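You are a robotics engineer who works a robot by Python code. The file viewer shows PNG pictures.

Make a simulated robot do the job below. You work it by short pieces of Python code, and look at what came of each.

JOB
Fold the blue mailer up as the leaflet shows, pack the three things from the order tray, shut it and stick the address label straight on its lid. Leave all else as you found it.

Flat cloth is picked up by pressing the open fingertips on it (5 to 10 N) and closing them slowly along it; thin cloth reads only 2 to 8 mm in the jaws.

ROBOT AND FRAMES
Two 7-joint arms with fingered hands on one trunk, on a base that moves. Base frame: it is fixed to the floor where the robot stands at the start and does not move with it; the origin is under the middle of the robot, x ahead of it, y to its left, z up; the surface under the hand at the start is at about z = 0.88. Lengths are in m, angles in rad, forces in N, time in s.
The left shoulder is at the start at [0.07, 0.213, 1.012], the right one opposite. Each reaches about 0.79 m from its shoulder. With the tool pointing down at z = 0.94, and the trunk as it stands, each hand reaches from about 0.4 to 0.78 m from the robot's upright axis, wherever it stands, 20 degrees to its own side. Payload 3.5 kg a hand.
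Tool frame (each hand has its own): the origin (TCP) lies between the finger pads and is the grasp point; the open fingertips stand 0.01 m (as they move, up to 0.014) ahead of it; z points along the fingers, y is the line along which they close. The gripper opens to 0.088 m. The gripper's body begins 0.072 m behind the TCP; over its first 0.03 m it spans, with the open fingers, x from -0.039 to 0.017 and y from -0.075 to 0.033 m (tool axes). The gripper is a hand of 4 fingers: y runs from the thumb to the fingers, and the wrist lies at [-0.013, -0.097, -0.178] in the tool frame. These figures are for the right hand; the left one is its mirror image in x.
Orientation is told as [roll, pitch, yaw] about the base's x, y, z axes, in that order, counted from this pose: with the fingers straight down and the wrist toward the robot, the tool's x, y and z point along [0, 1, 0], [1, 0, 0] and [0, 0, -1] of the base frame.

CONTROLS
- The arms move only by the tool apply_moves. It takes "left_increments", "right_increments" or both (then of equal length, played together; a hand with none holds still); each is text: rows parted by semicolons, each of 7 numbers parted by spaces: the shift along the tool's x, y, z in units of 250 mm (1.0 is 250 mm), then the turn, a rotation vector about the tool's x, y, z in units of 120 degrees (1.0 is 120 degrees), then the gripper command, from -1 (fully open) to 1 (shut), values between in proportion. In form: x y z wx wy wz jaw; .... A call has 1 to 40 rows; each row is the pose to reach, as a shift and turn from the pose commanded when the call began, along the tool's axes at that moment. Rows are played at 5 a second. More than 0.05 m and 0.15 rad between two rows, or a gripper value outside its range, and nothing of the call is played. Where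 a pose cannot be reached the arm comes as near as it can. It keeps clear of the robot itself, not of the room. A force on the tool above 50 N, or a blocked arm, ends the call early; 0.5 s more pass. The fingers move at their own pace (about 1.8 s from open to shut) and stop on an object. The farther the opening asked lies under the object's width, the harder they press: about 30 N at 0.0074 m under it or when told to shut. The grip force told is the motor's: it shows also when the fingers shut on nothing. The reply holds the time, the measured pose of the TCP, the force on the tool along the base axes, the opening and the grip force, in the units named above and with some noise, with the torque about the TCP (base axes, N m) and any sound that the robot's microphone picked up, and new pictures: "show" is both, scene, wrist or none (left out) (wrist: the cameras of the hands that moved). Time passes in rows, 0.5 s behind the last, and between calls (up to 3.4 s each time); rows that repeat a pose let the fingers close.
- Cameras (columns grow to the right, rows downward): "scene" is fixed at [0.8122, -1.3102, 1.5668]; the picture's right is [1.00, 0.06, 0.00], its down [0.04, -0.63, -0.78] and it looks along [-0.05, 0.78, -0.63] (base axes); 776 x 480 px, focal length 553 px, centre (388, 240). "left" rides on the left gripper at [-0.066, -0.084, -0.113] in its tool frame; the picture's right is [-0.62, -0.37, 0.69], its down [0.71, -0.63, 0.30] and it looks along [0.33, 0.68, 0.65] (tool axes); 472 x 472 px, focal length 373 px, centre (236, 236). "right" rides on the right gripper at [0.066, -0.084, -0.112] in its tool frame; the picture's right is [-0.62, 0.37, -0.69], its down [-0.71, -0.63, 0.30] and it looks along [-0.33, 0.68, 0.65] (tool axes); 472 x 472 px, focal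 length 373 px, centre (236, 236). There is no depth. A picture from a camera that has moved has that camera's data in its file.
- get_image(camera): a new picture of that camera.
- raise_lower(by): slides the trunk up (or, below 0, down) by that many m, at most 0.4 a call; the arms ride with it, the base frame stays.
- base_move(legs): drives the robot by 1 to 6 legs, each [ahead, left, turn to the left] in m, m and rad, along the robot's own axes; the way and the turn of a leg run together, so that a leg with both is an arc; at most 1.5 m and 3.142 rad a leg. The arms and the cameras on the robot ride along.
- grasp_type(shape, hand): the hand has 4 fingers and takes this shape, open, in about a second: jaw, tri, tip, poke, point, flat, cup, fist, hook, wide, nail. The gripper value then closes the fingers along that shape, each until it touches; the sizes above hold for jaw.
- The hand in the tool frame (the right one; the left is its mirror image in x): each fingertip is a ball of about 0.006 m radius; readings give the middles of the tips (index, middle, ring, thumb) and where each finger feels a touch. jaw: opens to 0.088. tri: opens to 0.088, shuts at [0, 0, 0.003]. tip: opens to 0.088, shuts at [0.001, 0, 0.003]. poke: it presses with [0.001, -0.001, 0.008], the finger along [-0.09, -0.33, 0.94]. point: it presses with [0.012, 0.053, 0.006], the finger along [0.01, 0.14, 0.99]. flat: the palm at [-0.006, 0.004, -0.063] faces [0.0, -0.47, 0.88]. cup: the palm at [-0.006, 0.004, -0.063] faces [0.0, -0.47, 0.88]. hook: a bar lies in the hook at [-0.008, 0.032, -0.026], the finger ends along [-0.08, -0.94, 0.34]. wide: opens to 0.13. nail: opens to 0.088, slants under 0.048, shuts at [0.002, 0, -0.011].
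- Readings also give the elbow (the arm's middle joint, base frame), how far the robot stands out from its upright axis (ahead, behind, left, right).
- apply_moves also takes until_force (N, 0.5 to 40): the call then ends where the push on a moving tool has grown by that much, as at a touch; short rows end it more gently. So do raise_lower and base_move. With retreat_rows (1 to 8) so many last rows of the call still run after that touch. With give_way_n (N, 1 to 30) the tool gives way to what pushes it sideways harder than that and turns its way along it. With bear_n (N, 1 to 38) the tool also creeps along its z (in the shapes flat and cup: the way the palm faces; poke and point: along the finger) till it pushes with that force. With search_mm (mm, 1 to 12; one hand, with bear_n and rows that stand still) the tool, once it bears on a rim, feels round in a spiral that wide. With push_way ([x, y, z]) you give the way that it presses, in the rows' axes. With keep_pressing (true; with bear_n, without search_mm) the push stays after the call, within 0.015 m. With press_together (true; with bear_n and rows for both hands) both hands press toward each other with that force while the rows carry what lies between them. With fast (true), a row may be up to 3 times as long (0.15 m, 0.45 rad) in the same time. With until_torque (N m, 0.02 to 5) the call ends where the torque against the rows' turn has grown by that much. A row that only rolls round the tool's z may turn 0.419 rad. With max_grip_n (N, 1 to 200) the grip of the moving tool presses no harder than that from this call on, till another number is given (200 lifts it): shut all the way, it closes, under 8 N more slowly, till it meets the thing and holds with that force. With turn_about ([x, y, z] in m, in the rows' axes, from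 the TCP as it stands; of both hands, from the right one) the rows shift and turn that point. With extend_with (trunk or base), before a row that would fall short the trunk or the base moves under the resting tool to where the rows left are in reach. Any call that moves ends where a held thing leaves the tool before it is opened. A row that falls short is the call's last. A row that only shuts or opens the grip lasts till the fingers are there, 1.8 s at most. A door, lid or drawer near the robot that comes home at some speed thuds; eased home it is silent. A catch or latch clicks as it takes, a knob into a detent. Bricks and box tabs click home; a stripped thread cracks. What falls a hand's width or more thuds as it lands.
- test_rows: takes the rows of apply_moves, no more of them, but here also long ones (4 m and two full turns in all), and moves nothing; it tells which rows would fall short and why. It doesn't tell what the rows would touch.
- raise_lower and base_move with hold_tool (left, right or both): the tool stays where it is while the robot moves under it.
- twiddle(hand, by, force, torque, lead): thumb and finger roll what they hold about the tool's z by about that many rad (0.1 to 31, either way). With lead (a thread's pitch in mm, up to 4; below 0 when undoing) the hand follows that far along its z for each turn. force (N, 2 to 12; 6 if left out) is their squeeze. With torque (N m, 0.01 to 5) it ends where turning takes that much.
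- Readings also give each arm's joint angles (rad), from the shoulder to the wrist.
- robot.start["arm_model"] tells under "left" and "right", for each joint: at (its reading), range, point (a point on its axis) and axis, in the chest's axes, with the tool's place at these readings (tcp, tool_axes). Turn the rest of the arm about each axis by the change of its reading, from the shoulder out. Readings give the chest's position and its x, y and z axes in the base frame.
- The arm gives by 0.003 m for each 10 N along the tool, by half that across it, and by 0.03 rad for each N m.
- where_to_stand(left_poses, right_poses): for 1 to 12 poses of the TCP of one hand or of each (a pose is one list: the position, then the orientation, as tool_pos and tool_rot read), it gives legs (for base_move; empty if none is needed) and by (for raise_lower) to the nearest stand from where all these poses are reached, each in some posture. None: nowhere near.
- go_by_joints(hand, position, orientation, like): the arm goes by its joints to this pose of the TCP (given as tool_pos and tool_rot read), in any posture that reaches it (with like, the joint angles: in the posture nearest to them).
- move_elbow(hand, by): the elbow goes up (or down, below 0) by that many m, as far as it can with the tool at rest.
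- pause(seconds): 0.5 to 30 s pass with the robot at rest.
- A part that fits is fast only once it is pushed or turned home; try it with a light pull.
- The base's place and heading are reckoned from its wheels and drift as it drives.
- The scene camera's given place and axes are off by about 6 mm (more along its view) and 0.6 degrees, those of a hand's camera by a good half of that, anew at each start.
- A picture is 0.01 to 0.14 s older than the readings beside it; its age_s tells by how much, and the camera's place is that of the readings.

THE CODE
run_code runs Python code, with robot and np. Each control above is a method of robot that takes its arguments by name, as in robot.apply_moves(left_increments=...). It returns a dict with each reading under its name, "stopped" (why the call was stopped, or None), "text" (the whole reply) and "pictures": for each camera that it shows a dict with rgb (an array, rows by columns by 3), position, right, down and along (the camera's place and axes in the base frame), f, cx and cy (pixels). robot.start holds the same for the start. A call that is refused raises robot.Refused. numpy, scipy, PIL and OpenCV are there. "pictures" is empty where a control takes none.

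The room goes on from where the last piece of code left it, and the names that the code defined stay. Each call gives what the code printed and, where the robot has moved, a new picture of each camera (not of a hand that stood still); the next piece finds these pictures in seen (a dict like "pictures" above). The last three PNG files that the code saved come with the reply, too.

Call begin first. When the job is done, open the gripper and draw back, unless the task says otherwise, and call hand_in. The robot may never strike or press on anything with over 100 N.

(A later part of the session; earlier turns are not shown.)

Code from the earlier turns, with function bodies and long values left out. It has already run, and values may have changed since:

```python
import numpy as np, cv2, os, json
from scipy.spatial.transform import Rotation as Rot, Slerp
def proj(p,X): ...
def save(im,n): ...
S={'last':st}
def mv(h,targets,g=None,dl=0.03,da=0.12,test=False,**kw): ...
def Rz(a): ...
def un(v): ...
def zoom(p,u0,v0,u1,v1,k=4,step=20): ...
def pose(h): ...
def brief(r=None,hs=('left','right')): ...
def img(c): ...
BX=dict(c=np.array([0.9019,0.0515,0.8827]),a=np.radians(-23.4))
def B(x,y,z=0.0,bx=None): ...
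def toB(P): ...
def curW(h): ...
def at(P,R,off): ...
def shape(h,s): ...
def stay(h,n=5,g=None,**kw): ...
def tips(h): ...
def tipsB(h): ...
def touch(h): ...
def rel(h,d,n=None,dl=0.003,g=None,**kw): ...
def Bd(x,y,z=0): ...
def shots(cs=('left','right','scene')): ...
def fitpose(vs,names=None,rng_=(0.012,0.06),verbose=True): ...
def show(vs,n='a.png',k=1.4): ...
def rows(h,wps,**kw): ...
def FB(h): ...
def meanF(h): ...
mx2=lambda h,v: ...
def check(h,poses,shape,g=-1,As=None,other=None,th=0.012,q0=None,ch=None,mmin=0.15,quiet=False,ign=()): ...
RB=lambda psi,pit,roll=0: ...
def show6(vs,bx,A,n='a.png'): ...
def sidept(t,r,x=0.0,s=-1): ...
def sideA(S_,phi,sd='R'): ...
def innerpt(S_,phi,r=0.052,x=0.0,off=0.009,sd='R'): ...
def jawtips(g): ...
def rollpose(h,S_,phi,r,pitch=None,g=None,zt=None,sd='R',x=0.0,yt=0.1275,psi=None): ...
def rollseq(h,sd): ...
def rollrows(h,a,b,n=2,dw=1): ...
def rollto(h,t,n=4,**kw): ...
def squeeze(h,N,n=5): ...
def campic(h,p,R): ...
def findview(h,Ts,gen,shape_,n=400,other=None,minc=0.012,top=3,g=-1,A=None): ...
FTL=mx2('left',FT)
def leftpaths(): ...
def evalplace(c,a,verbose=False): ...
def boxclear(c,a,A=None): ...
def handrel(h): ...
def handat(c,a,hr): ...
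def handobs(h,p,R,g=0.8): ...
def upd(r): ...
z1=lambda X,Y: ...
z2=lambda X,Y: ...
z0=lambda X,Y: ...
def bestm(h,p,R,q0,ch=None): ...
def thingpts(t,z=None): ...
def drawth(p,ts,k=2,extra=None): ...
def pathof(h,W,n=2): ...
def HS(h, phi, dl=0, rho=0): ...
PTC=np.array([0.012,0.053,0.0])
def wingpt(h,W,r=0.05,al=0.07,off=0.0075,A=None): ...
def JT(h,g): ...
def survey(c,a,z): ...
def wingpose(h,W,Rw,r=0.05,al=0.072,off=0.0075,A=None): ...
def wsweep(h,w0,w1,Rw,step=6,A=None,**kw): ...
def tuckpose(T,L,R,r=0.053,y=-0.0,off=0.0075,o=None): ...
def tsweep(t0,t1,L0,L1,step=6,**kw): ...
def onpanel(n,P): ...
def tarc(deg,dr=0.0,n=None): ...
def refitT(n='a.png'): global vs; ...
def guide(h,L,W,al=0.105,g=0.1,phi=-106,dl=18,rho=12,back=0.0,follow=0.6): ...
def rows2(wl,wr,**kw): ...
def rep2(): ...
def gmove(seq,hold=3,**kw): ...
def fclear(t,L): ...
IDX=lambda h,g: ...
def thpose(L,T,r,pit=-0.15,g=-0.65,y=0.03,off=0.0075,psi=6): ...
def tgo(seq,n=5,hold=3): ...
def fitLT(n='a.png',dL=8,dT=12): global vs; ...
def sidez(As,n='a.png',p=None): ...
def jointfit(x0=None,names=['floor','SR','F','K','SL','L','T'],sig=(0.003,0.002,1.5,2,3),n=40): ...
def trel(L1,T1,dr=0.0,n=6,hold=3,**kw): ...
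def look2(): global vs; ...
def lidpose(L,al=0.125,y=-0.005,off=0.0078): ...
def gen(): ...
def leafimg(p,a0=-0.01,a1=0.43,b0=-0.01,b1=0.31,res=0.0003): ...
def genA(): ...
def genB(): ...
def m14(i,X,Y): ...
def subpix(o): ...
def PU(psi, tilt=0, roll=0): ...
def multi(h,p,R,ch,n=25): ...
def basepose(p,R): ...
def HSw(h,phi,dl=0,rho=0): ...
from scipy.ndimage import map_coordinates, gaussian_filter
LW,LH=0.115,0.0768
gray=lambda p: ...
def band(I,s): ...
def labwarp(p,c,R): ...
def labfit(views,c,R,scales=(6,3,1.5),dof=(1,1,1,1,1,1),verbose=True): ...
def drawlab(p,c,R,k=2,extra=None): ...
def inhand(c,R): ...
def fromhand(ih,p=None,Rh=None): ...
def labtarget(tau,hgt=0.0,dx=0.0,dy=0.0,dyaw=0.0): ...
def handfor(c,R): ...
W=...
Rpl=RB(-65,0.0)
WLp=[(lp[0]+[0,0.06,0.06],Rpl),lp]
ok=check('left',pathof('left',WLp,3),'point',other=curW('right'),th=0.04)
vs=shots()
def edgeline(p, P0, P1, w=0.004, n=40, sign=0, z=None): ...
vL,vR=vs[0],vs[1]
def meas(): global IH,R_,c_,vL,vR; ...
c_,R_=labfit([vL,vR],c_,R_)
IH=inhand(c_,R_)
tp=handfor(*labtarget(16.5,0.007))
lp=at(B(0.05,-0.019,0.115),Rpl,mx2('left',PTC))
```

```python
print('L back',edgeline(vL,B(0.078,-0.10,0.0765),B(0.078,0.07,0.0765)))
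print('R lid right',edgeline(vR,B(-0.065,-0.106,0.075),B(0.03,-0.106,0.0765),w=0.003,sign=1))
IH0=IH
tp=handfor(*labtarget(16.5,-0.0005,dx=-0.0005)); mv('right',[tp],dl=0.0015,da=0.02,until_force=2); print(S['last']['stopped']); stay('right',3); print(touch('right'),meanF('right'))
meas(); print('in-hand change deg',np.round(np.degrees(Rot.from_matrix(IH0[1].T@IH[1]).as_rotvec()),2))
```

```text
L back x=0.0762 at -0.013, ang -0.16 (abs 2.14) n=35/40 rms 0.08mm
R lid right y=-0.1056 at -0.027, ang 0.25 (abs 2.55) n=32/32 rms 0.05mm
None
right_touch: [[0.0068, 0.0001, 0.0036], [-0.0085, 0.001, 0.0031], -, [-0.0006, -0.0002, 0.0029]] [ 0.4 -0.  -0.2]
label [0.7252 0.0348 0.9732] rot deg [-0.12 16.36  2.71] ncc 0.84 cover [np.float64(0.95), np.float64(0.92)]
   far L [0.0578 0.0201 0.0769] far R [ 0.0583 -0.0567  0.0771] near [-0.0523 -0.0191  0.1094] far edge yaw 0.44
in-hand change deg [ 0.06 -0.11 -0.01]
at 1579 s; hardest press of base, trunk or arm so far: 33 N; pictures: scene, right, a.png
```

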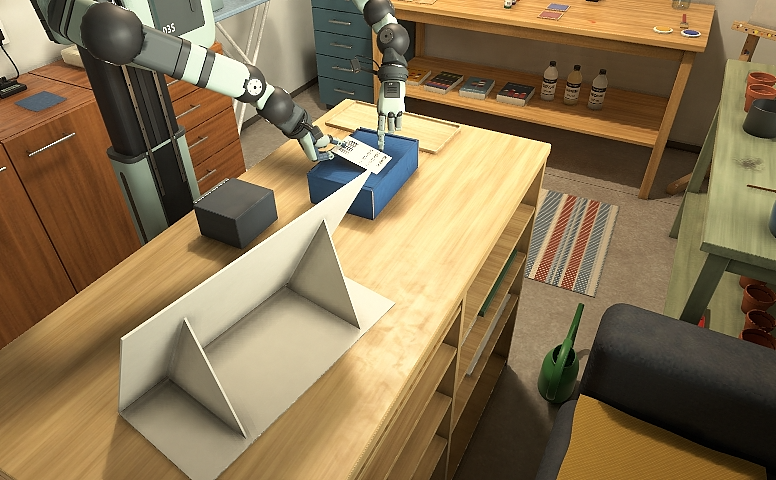

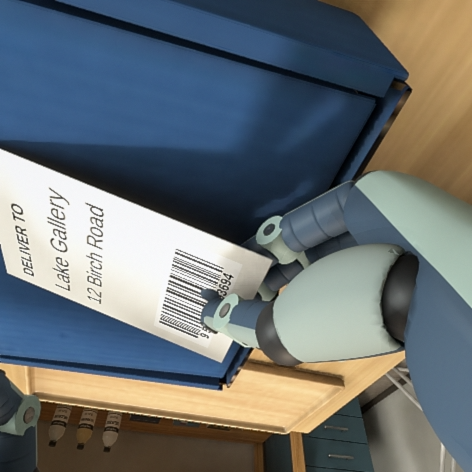

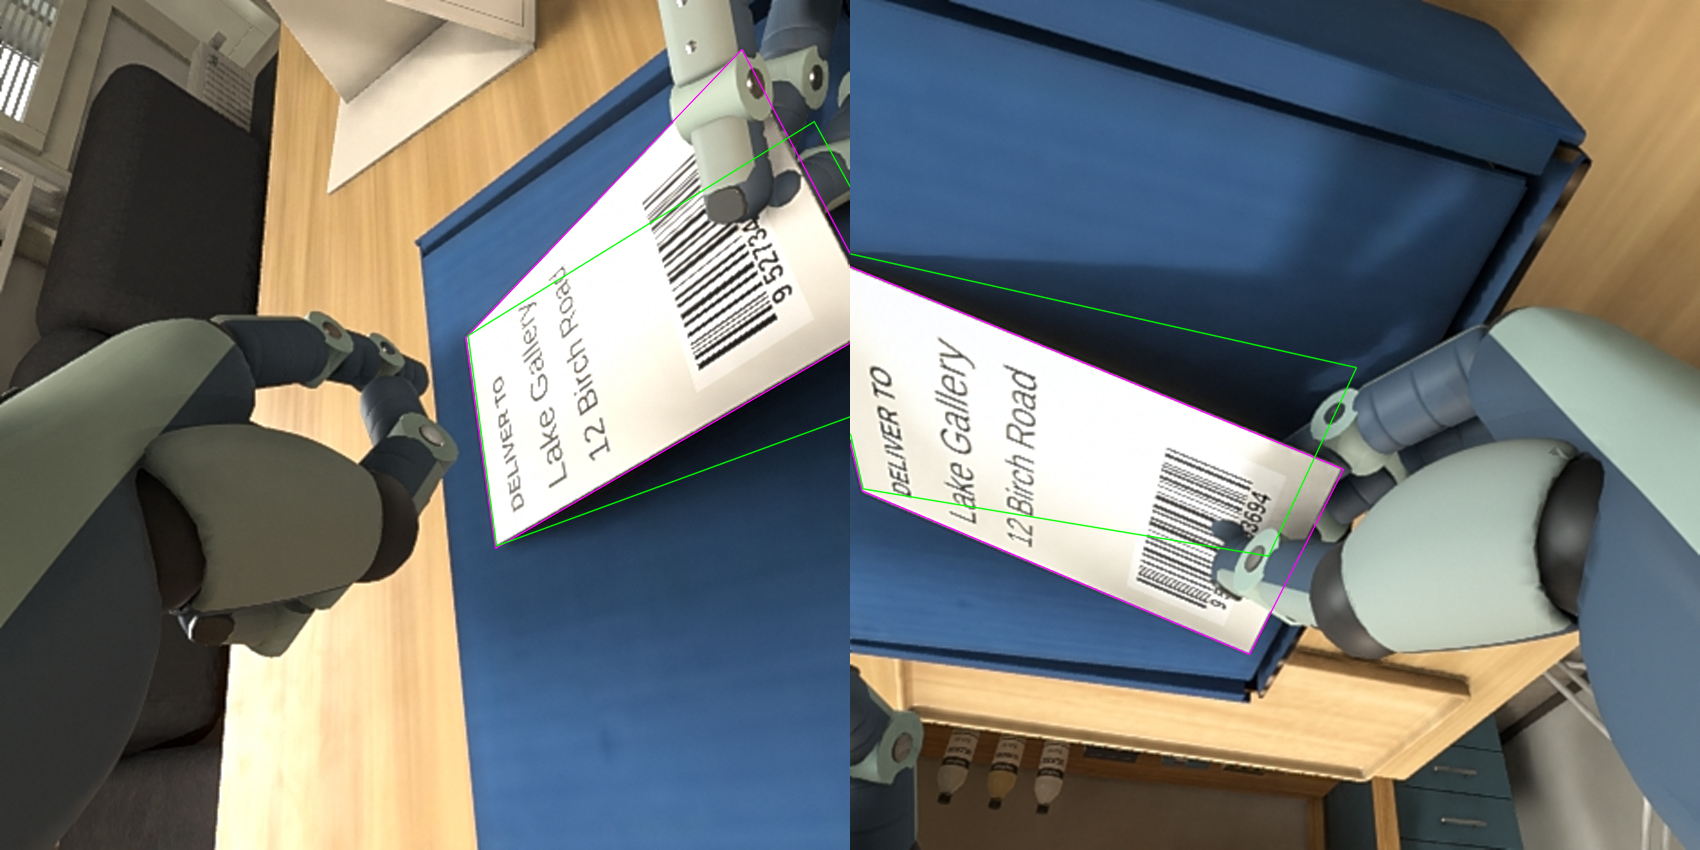

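```python
tp=handfor(*labtarget(16.5,-0.0017,dx=-0.001,dyaw=-0.15)); mv('right',[tp],dl=0.001,da=0.02,until_force=2); stay('right',3); print(touch('right'),meanF('right'))
meas(); print('in-hand change deg',np.round(np.degrees(Rot.from_matrix(IH0[1].T@IH[1]).as_rotvec()),2))
Pc=c_+R_@np.array([LW/2-0.008,0,0.0058]); lp=at(Pc,Rpl,mx2('left',PTC))
print(np.round(toB(Pc),4),check('left',[lp],'point',other=curW('right'),th=0.03))
mv('left',[(lp[0]+[0,0,0.006],Rpl)],dl=0.006); stay('left',3); print(tipsB('left'),np.round((tips('left')[0]-c_)@R_,4))
```

```text
right_touch: [[0.0072, 0.0003, 0.0039], [-0.0078, 0.0011, 0.0032], -, [-0.0017, 0.0004, 0.0034]] [ 0.1 -0.1  0.1]
label [0.7236 0.0334 0.9717] rot deg [-0.23 15.36  2.19] ncc 0.78 cover [np.float64(0.94), np.float64(0.91)]
   far L [0.0567 0.0183 0.0763] far R [ 0.0566 -0.0585  0.0766] near [-0.0543 -0.0199  0.1069] far edge yaw -0.05
in-hand change deg [-0.12 -1.17  0.09]
0 ok   [1.8, 0.2, 0.5, 1.2, -0.1, -0.5, -1.2] m0.60 arm/tray 221 index/L:1 index/K:18 thumb/L:21 mid/L:27 mid/K:27
[ 0.0504 -0.0201  0.0842] True
[[ 0.0511 -0.0185  0.0914]
 [ 0.0455  0.0423  0.1384]
 [ 0.056   0.049   0.1426]
 [ 0.0371  0.0039  0.1122]] [0.0482 0.0016 0.0129]
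at 1583 s; hardest press of base, trunk or arm so far: 33 N; pictures: scene, left, a.png
```

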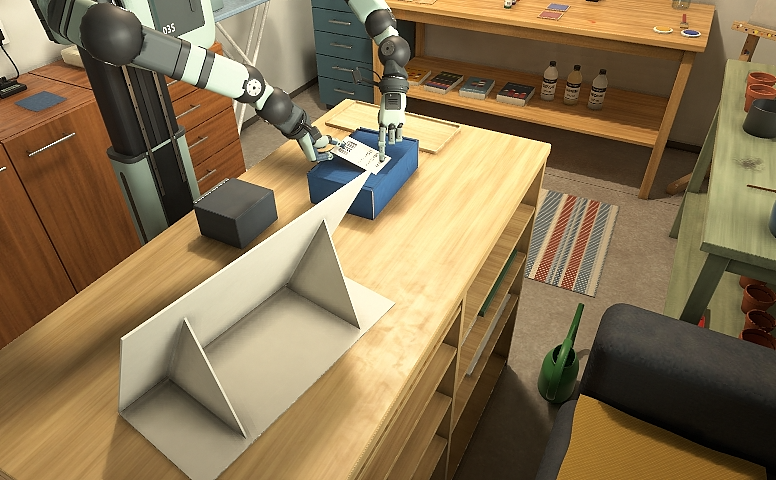

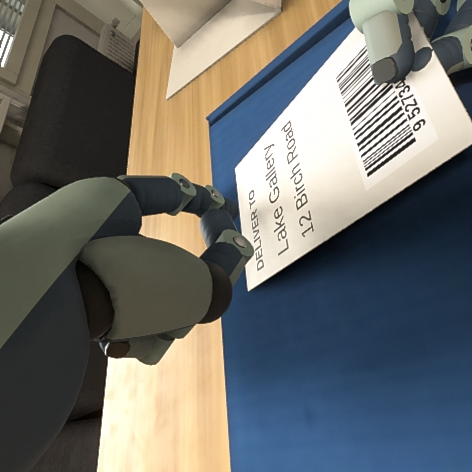

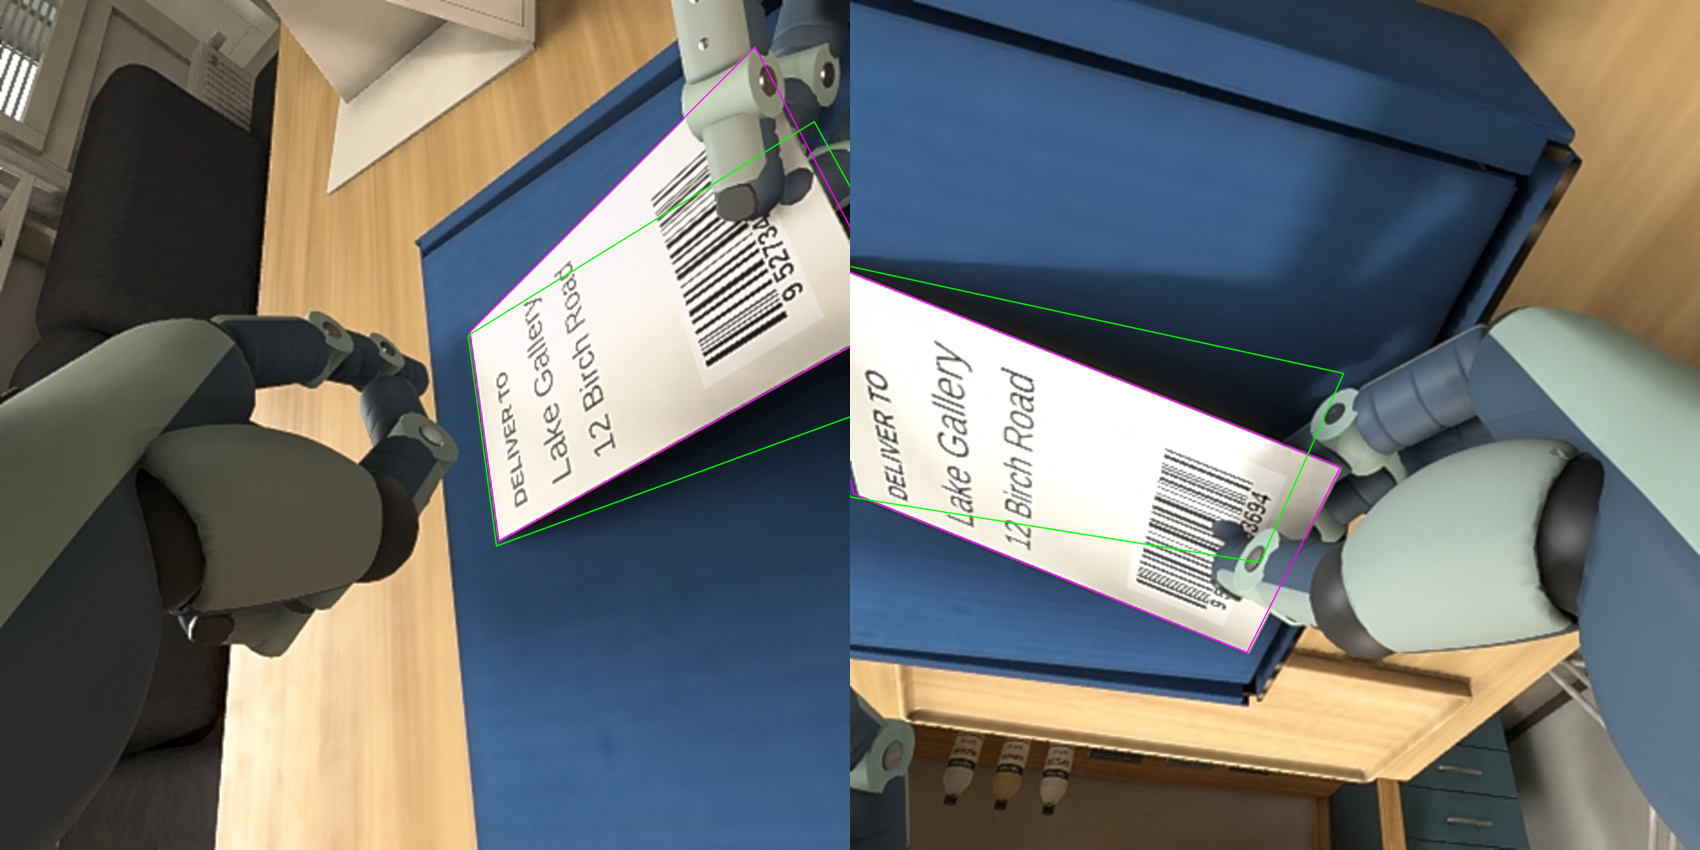

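```python
mv('left',[(lp[0]+[0.0005,0,0.001],Rpl)],dl=0.002,until_force=1.5)
stay('left',12,bear_n=4,keep_pressing=True,push_way=[0,0,1]); print(meanF('left'),touch('left'),np.round((tips('left')[0]-c_)@R_,4))
meas()
p,R=pose('right'); rows('right',[(p+[0,0,0.0012],R,0.85),(p+[0,0,0.0025],R,0.72)]+[(p+[0,0,0.0025],R,0.72)]*4); print(S['last']['stopped'],meanF('right'),touch('right'),tipsB('right'),meanF('left'))
c1_,R1_=labfit([img('left'),img('right')],c_,R_,scales=(4,2,1.5))
```

```text
[-0.3  0.5  3.3] left_touch: [[-0.0136, 0.0553, 0.0039], -, -, -] [0.0533 0.0003 0.0035]
label [0.7229 0.0342 0.9712] rot deg [ 0.02 15.5   1.91] ncc 0.81 cover [np.float64(0.82), np.float64(0.91)]
   far L [0.0561 0.0188 0.0759] far R [ 0.0556 -0.058   0.0759] near [-0.0549 -0.0189  0.1066] far edge yaw -0.39
None [-0.   0.1 -0.2] None [[-0.0427 -0.0247  0.0927]
 [-0.0559 -0.0169  0.0958]
 [-0.0844 -0.051   0.1301]
 [-0.0398 -0.0193  0.1171]] [0.  0.5 3.7]
label [0.7221 0.035  0.9702] rot deg [ 0.34 13.7   1.97] ncc 0.86 cover [np.float64(0.82), np.float64(0.91)]
at 1588 s; hardest press of base, trunk or arm so far: 33 N; pictures: scene, right, left, a.png
```

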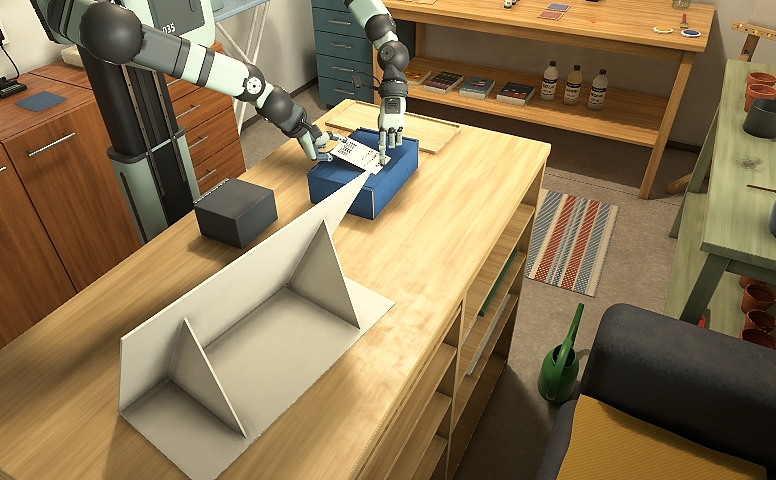

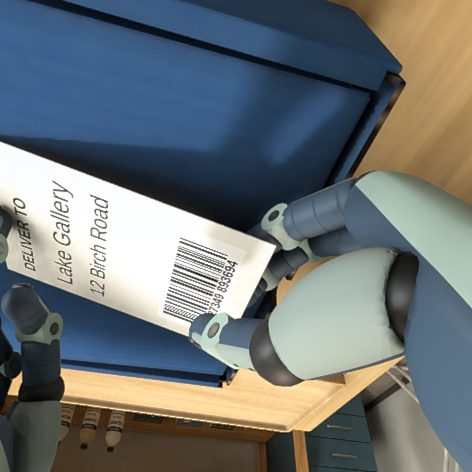

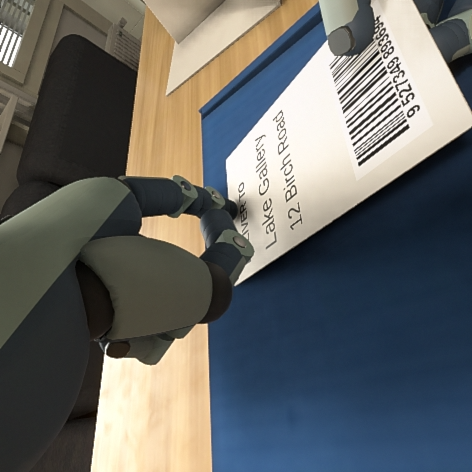

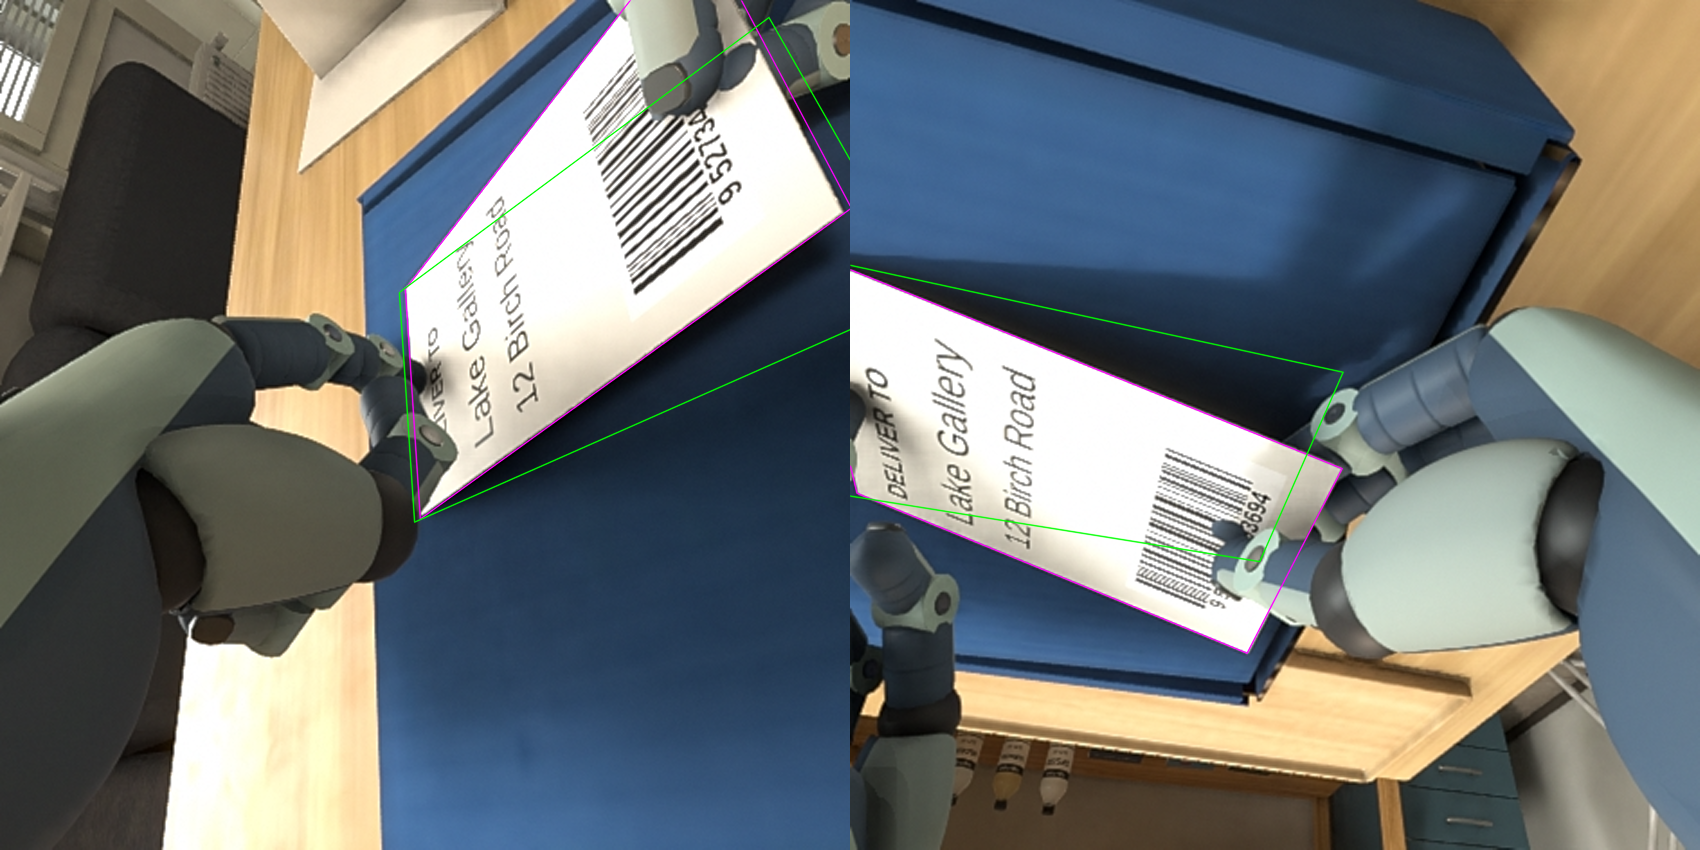

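```python
p,R=pose('right'); W=[(p+Bd(-0.03,0,0),R),(p+Bd(-0.05,0,0.02),R)]
if check('right',W,'jaw',g=0.72,quiet=True):
    mv('right',W[:1],dl=0.0012); mv('right',W[1:],dl=0.006); stay('right',3); print(meanF('right'),touch('right'),meanF('left'),tipsB('left')[0])
    vL,vR=img('left'),img('right')
    c_,R_=labfit([vL,vR],*labtarget(0,dx=-0.002)); Rb_=Rz(-BX['a'])@R_
    print('centre',np.round(toB(c_),4),'rel',np.round(Rot.from_matrix(Rb_).as_euler('xyz',degrees=True),2))
    save(np.hstack([drawlab(p,c_,R_,k=1.8,extra=[labtarget(0)+((0,255,0),)]) for p in (vL,vR)]),'a.png')
```

```text
[0.  0.2 0.1] None [-0.7  1.1  4.4] [ 0.0527 -0.0208  0.0814]
label [0.7208 0.0348 0.9554] rot deg [ 0.23 -1.55  2.58] ncc 0.88 cover [np.float64(0.88), np.float64(0.59)]
centre [-0.0016 -0.0186  0.0754] rel [ 0.23 -1.55  0.28]
at 1595 s; hardest press of base, trunk or arm so far: 33 N; pictures: scene, right, left, a.png
```

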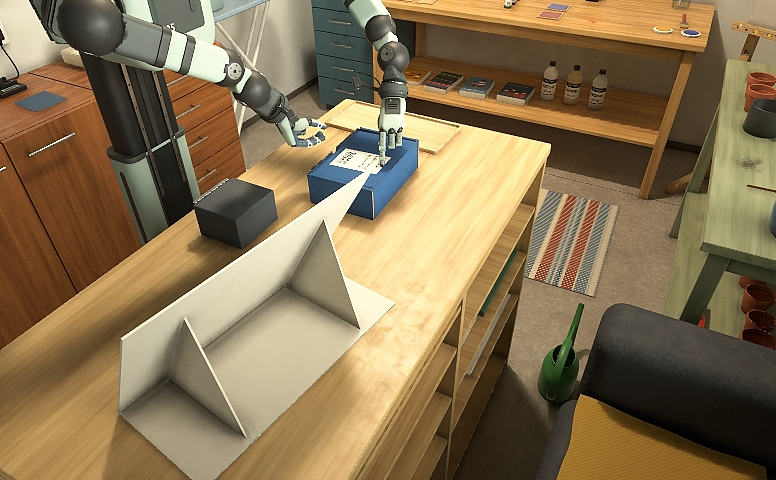

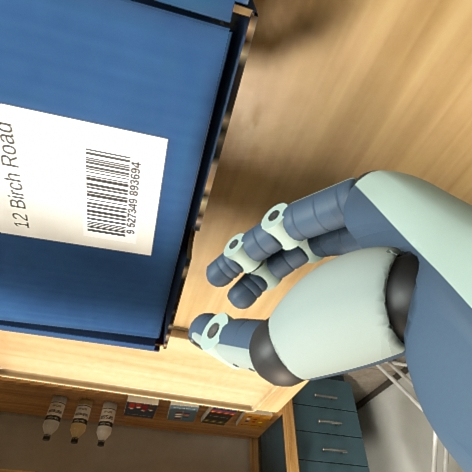

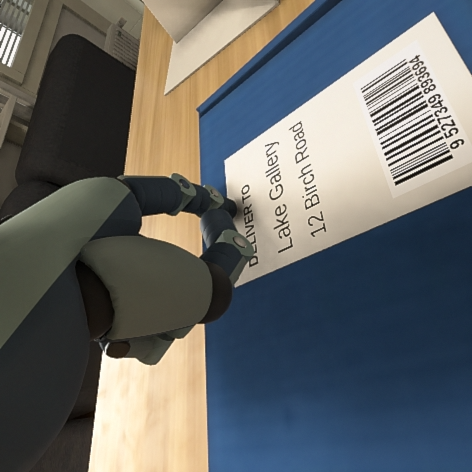

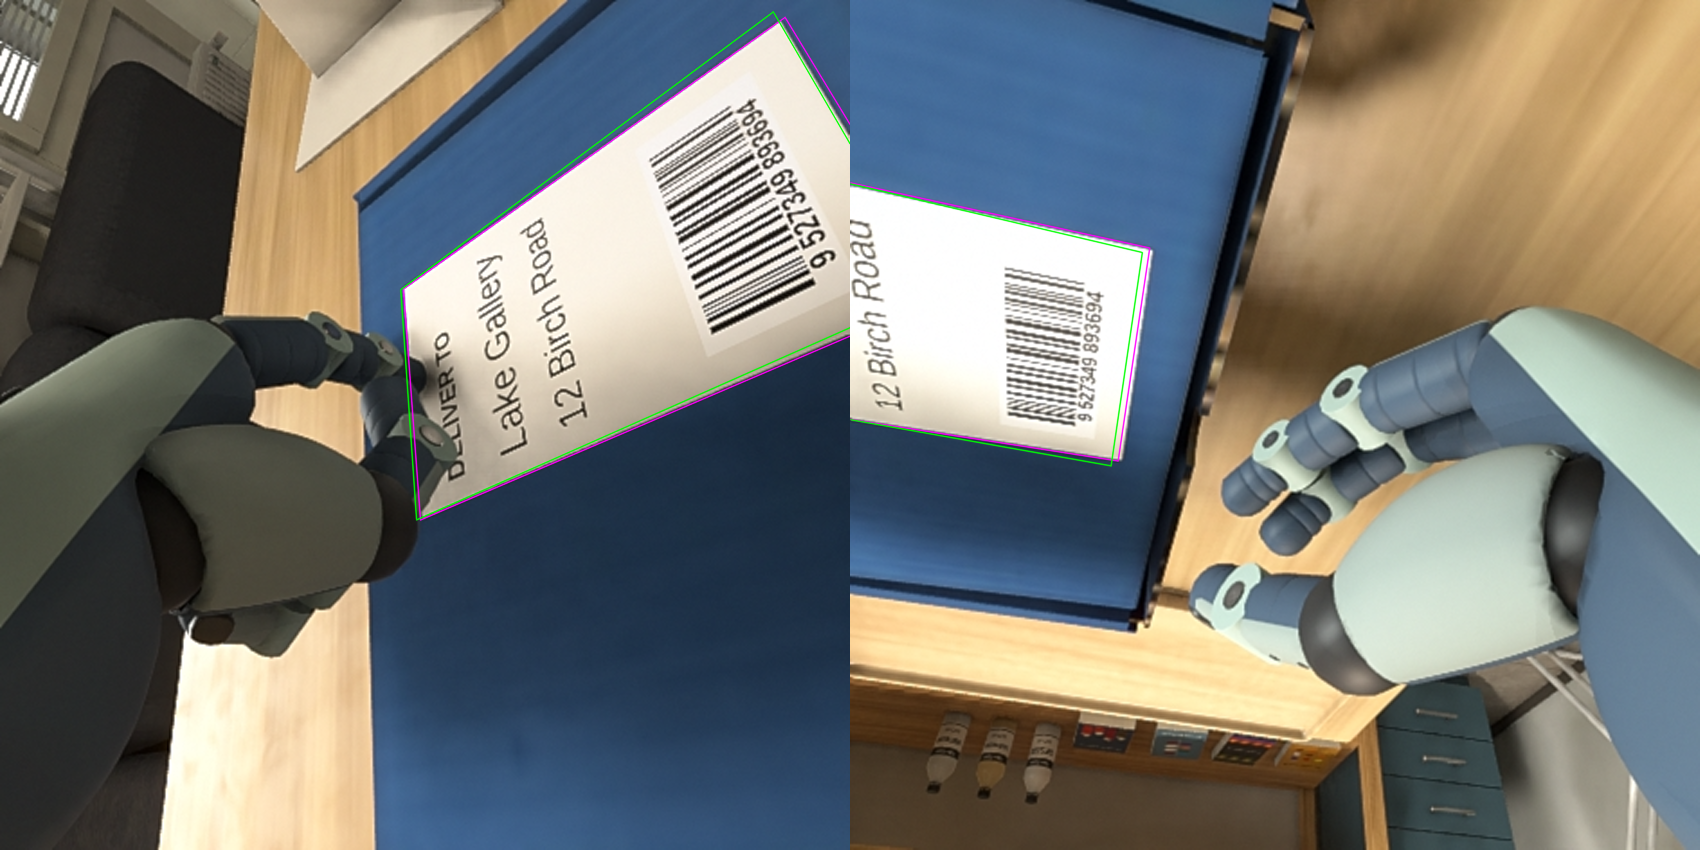

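```python
p,R=pose('right'); W=[(np.array([0.60,-0.06,1.03]),R),(np.array([0.60,-0.16,1.04]),PU(72))]
if check('right',pathof('right',W,3),'jaw',g=0.72,quiet=True,mmin=0.2): mv('right',W,dl=0.02)
stay('left',10,bear_n=9,push_way=[0,0,1]); print('far',meanF('left'),tipsB('left')[0])
LCc,LRr=c_.copy(),R_.copy()
def presspt(a,b,N=9):
    P=LCc+LRr@np.array([a,b,0.0052]); t=at(P,Rpl,mx2('left',PTC)); p,R=pose('left')
    W=[(p+[0,0,0.012],R),(t[0]+[0,0,0.012],Rpl),(t[0]+[0,0,0.002],Rpl)]
    if not check('left',W,'point',quiet=True): return
    mv('left',W,dl=0.008); stay('left',14,bear_n=N,push_way=[0,0,1]); print((a,b),S['last']['stopped'],meanF('left'),tipsB('left')[0])
for a,b in[(0,0),(-0.045,0)]: presspt(a,b)
rel('left',[0,0,0.03],dl=0.008); vL=img('left'); c_,R_=labfit([vL],LCc,LRr,scales=(4,2,1.5)); print('centre',np.round(toB(c_),4))
```

```text
far [-0.7  2.5  8.4] [ 0.0519 -0.0204  0.0799]
(0, 0) None [-1.   2.7  8.3] [-0.001  -0.0196  0.0783]
(-0.045, 0) None [-0.9  2.6  7.9] [-0.0464 -0.0184  0.0764]
label [0.7234 0.032  0.9507] rot deg [-1.27 -1.96  2.54] ncc 0.85 cover [np.float64(0.3)]
centre [ 0.0009 -0.0214  0.0707]
at 1614 s; hardest press of base, trunk or arm so far: 33 N; pictures: scene, right, left
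```

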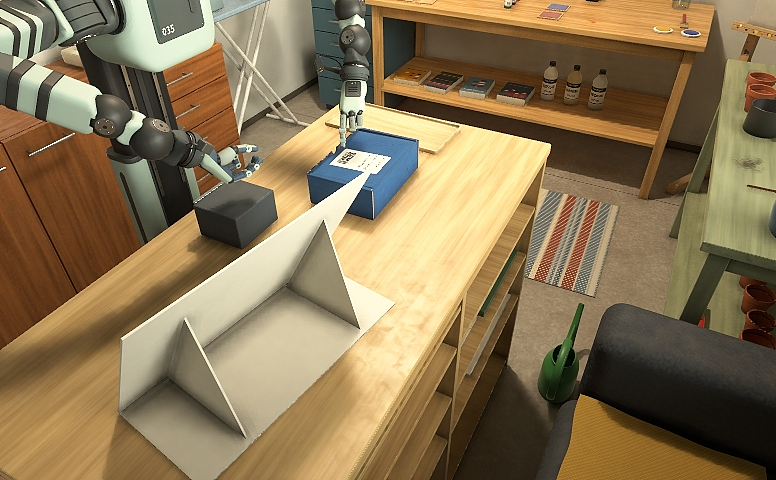

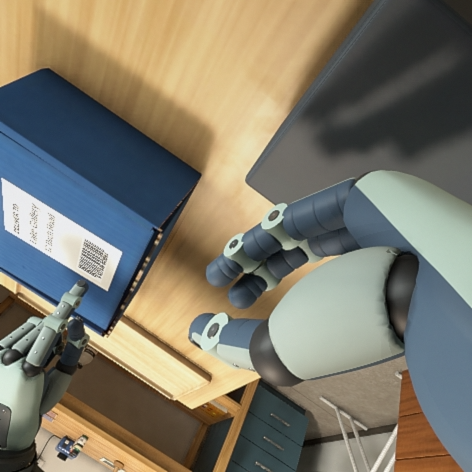

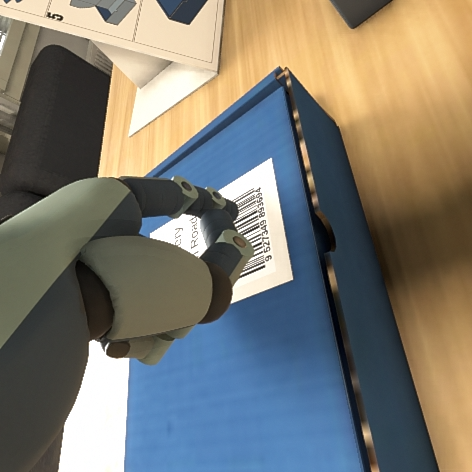

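```python
for a,b in[(-0.046,-0.027),(0,-0.027),(0.046,-0.027),(0.046,0.027),(0,0.027),(-0.046,0.027)]: presspt(a,b,8)
rel('left',[0,0,0.012],dl=0.006)
def stroke(a0,b0,a1,b1,N=6):
    presspt(a0,b0,N); p,R=pose('left'); d=LRr@np.array([a1-a0,b1-b0,0]); d[2]=0; n=int(np.ceil(np.linalg.norm(d)/0.004))
    r=rows('left',[(p+d*i/n,R) for i in range(1,n+1)],bear_n=N,push_way=[0,0,1]); print('  stroke',r['stopped'],FB('left'),tipsB('left')[0]); rel('left',[0,0,0.012],dl=0.006)
vR0=img('right'); ca,Ra_=labfit([vR0],LCc,LRr,scales=(6,3),dof=(1,1,0,0,0,1))
stroke(0.045,0.0,-0.045,0.0)
vR1=img('right'); cb,Rb_=labfit([vR1],ca,Ra_,scales=(6,3),dof=(1,1,0,0,0,1))
save(np.hstack([zoom(vR0,0,120,200,340,k=4,step=0),zoom(vR1,0,120,200,340,k=4,step=0)]),'a.png')
```

```text
(-0.046, -0.027) None [-1.1  1.9  6.5] [-0.0471 -0.0442  0.0767]
(0, -0.027) None [-0.9  1.7  7.6] [-0.0011 -0.0469  0.0799]
(0.046, -0.027) None [-1.4  1.9  7.4] [ 0.0473 -0.0459  0.0801]
(0.046, 0.027) None [-0.9  2.2  7.2] [0.0438 0.0092 0.0805]
(0, 0.027) None [-1.8  1.9  7.4] [-0.004   0.0083  0.0786]
(-0.046, 0.027) None [-0.8  1.9  7.4] [-0.0454  0.0069  0.0767]
label [0.719  0.0347 0.9554] rot deg [ 0.23 -1.55  3.17] ncc 0.84 cover [np.float64(1.0)]
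(0.045, 0.0) None [-0.6  1.4  4.7] [ 0.0437 -0.0171  0.0796]
  stroke None [ 1.3 -0.1  6.1] [-0.0446 -0.0182  0.0767]
label [0.7188 0.0348 0.9554] rot deg [ 0.23 -1.55  3.08] ncc 0.82 cover [np.float64(0.94)]
at 1662 s; hardest press of base, trunk or arm so far: 33 N; pictures: scene, left, a.png
```

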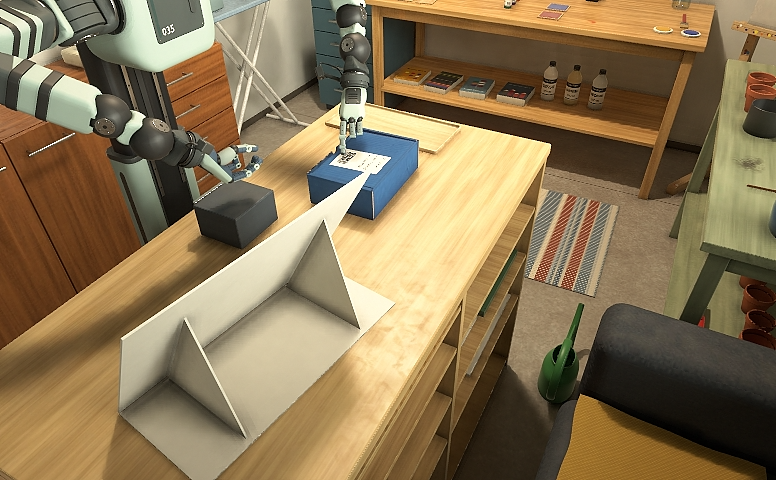

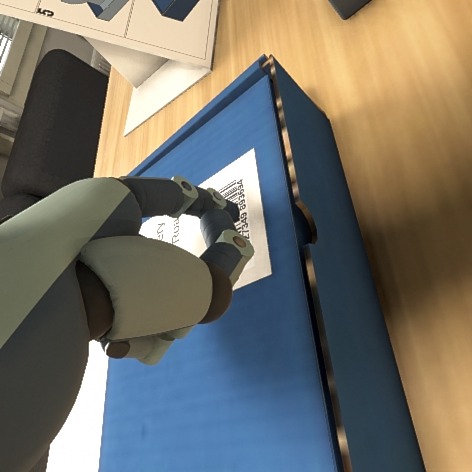

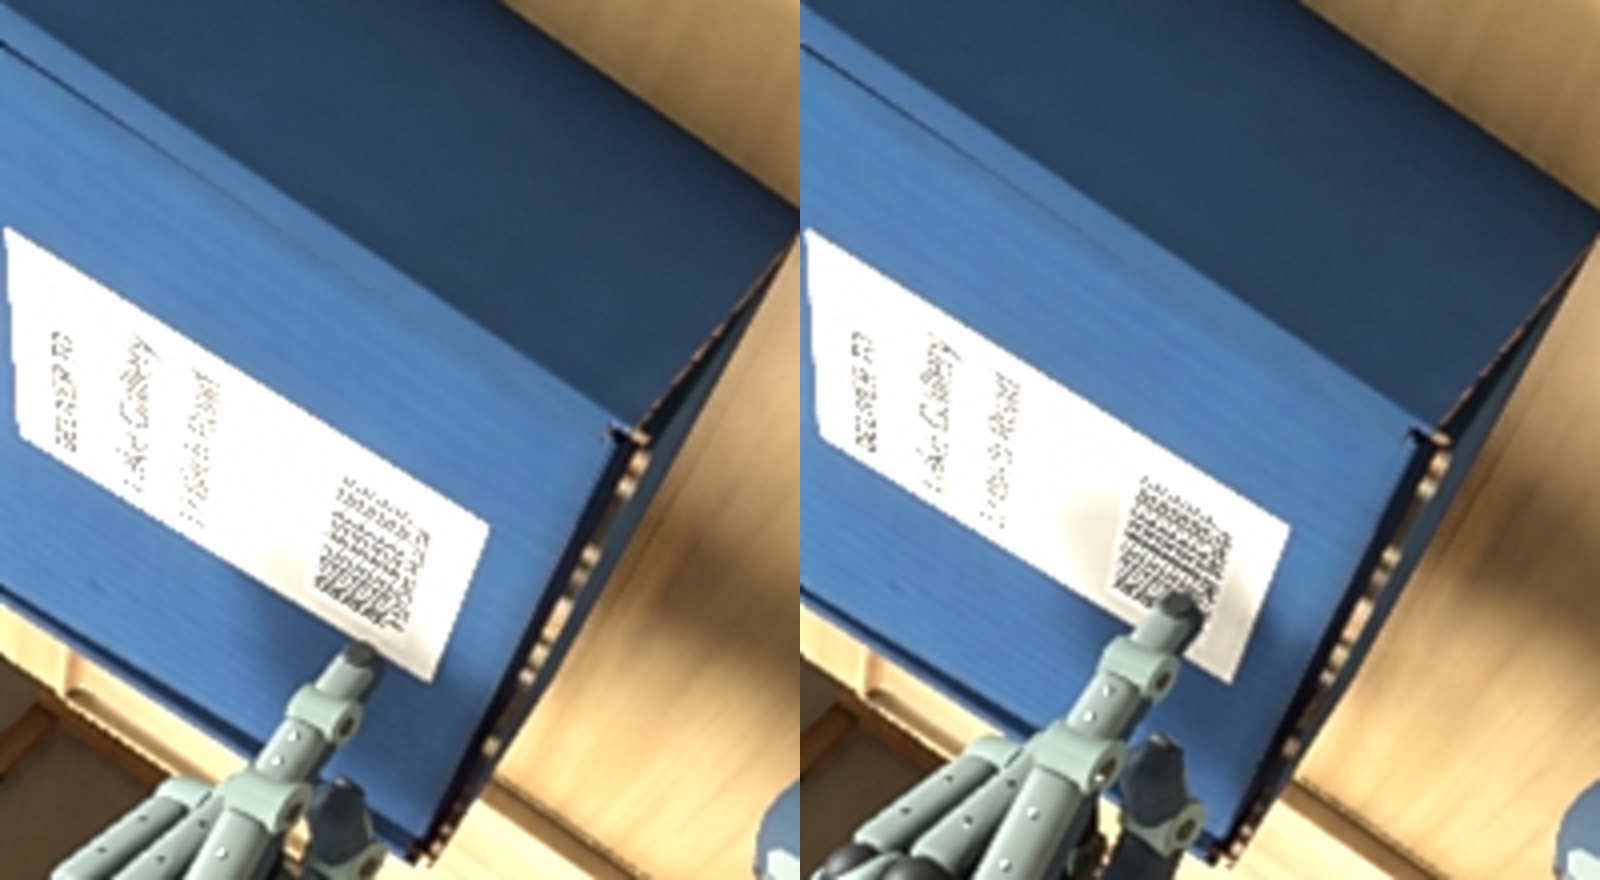

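```python
stroke(0.045,-0.026,-0.045,-0.026); stroke(0.045,0.026,-0.045,0.026); presspt(0,0,12); rel('left',[0,0,0.06],dl=0.012)
Rf=RB(-60,-0.28); P=LCc+LRr@np.array([0,0,0.0045]); t=at(P,Rf,FTL); 
W=[(t[0]+[0,0,0.06],Rf),(t[0]+[0,0,0.008],Rf)]
ok=check('left',pathof('left',W,3)+[t],'flat',other=curW('right'),th=0.02); print(ok)
if ok:
    shape('left','flat'); mv('left',W[:1],dl=0.02); mv('left',W[1:],dl=0.008,until_force=3); stay('left',2); print(tipsB('left'))
    stay('left',16,bear_n=2.5,push_way=(Rf.T@[0,0,-1.]).tolist()); print(meanF('left'),touch('left'),tipsB('left')[1])
    vA=img('right'); rel('left',Bd(0.004,0,0),dl=0.0008); stay('left',3); print(meanF('left'),touch('left'),tipsB('left')[1]); vB=img('right')
    rel('left',[0,0,0.04],dl=0.006); vC=img('right')
    save(np.hstack([zoom(x,0,120,200,340,k=3,step=0) for x in(vA,vB,vC)]),'a.png')
```

```text
(0.045, -0.026) None [-0.6  0.9  4.5] [ 0.0453 -0.0457  0.0786]
  stroke None [2.6 0.6 5.7] [-0.0436 -0.0459  0.0755]
(0.045, 0.026) None [-1.1  1.5  4.7] [0.0436 0.007  0.0791]
  stroke None [1.7 0.1 5.1] [-0.0424  0.0061  0.0766]
(0, 0) None [-1.7  3.2 10.4] [-0.001  -0.0182  0.0774]
0 ok   [2.1, 0.3, 0.3, 1.6, -0.2, -0.2, -1.1] m0.67 arm/tray 243 
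1 ok   [2.1, 0.4, 0.4, 1.7, -0.3, -0.1, -1.2] m0.77 arm/tray 221 
2 ok   [2.0, 0.5, 0.4, 1.8, -0.4, 0.0, -1.3] m0.72 arm/tray 198 
3 ok   [1.9, 0.5, 0.4, 1.8, -0.4, 0.0, -1.3] m0.75 arm/tray 181 
4 ok   [1.9, 0.5, 0.4, 1.7, -0.4, 0.0, -1.3] m0.78 arm/tray 164 
5 ok   [1.8, 0.4, 0.4, 1.7, -0.4, 0.1, -1.4] m0.82 arm/tray 147 mid/L:3 index/L:10
6 ok   [1.8, 0.4, 0.4, 1.7, -0.4, 0.1, -1.4] m0.84 arm/tray 139 mid/L:-5 index/L:2 thumb/L:14 thumb/T:18 thumb/F:18
True
[[-0.0224 -0.0238  0.0949]
 [-0.0024 -0.0216  0.0924]
 [ 0.0094 -0.0055  0.0943]
 [-0.0626 -0.0027  0.1049]]
[0.  0.1 0.2] left_touch: [-, [0.0089, 0.0891, -0.0136], [0.0259, 0.0813, -0.0147], -] [ 0.0005 -0.0226  0.0777]
[-1.7  0.2  2.8] left_touch: [-, [0.0091, 0.0877, -0.0141], -, -] [ 0.0022 -0.0219  0.078 ]
at 1709 s; hardest press of base, trunk or arm so far: 33 N; pictures: scene, left, a.png
```

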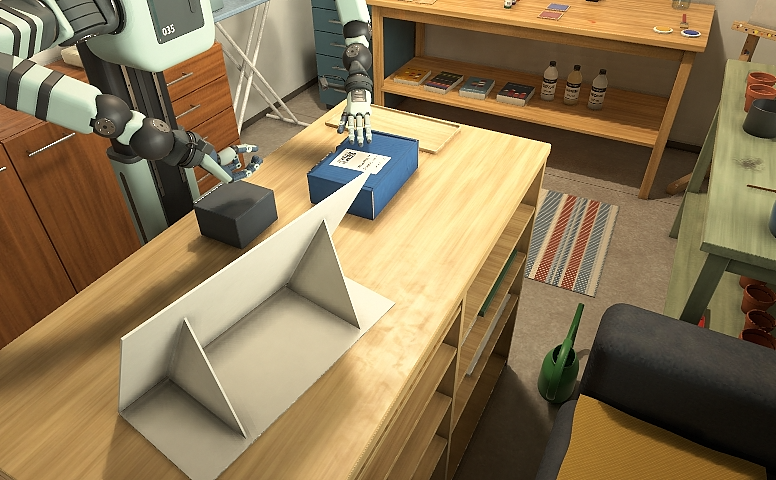

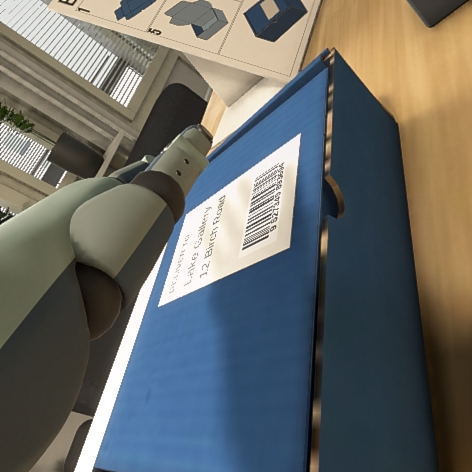

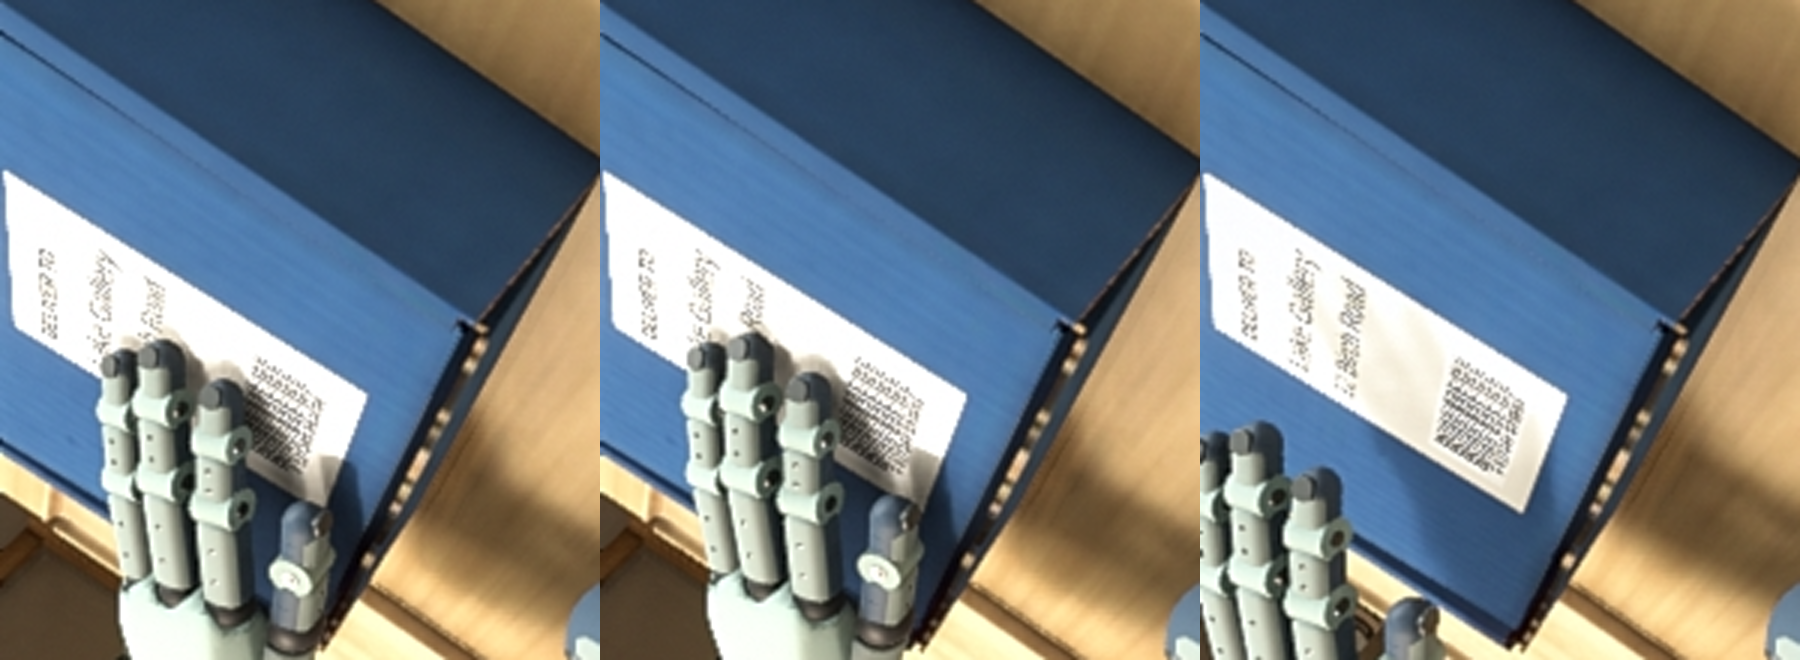

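```python
print(pose('left')); print(pose('right'))
```

```text
(array([0.67167827, 0.0955569 , 0.957     ]), array([[ 0.84460107,  0.51535839,  0.14510258],
       [ 0.53538837, -0.81151933, -0.23408474],
       [-0.00288399,  0.27539446, -0.96132699]]))
(array([ 0.59788935, -0.16014872,  1.0367    ]), array([[ 0.94879176, -0.00261027,  0.31589142],
       [-0.31587074,  0.00627502,  0.94878148],
       [-0.0044588 , -0.99997691,  0.00512918]]))
at 1709 s; hardest press of base, trunk or arm so far: 33 N; pictures: none, as the robot has not moved
```

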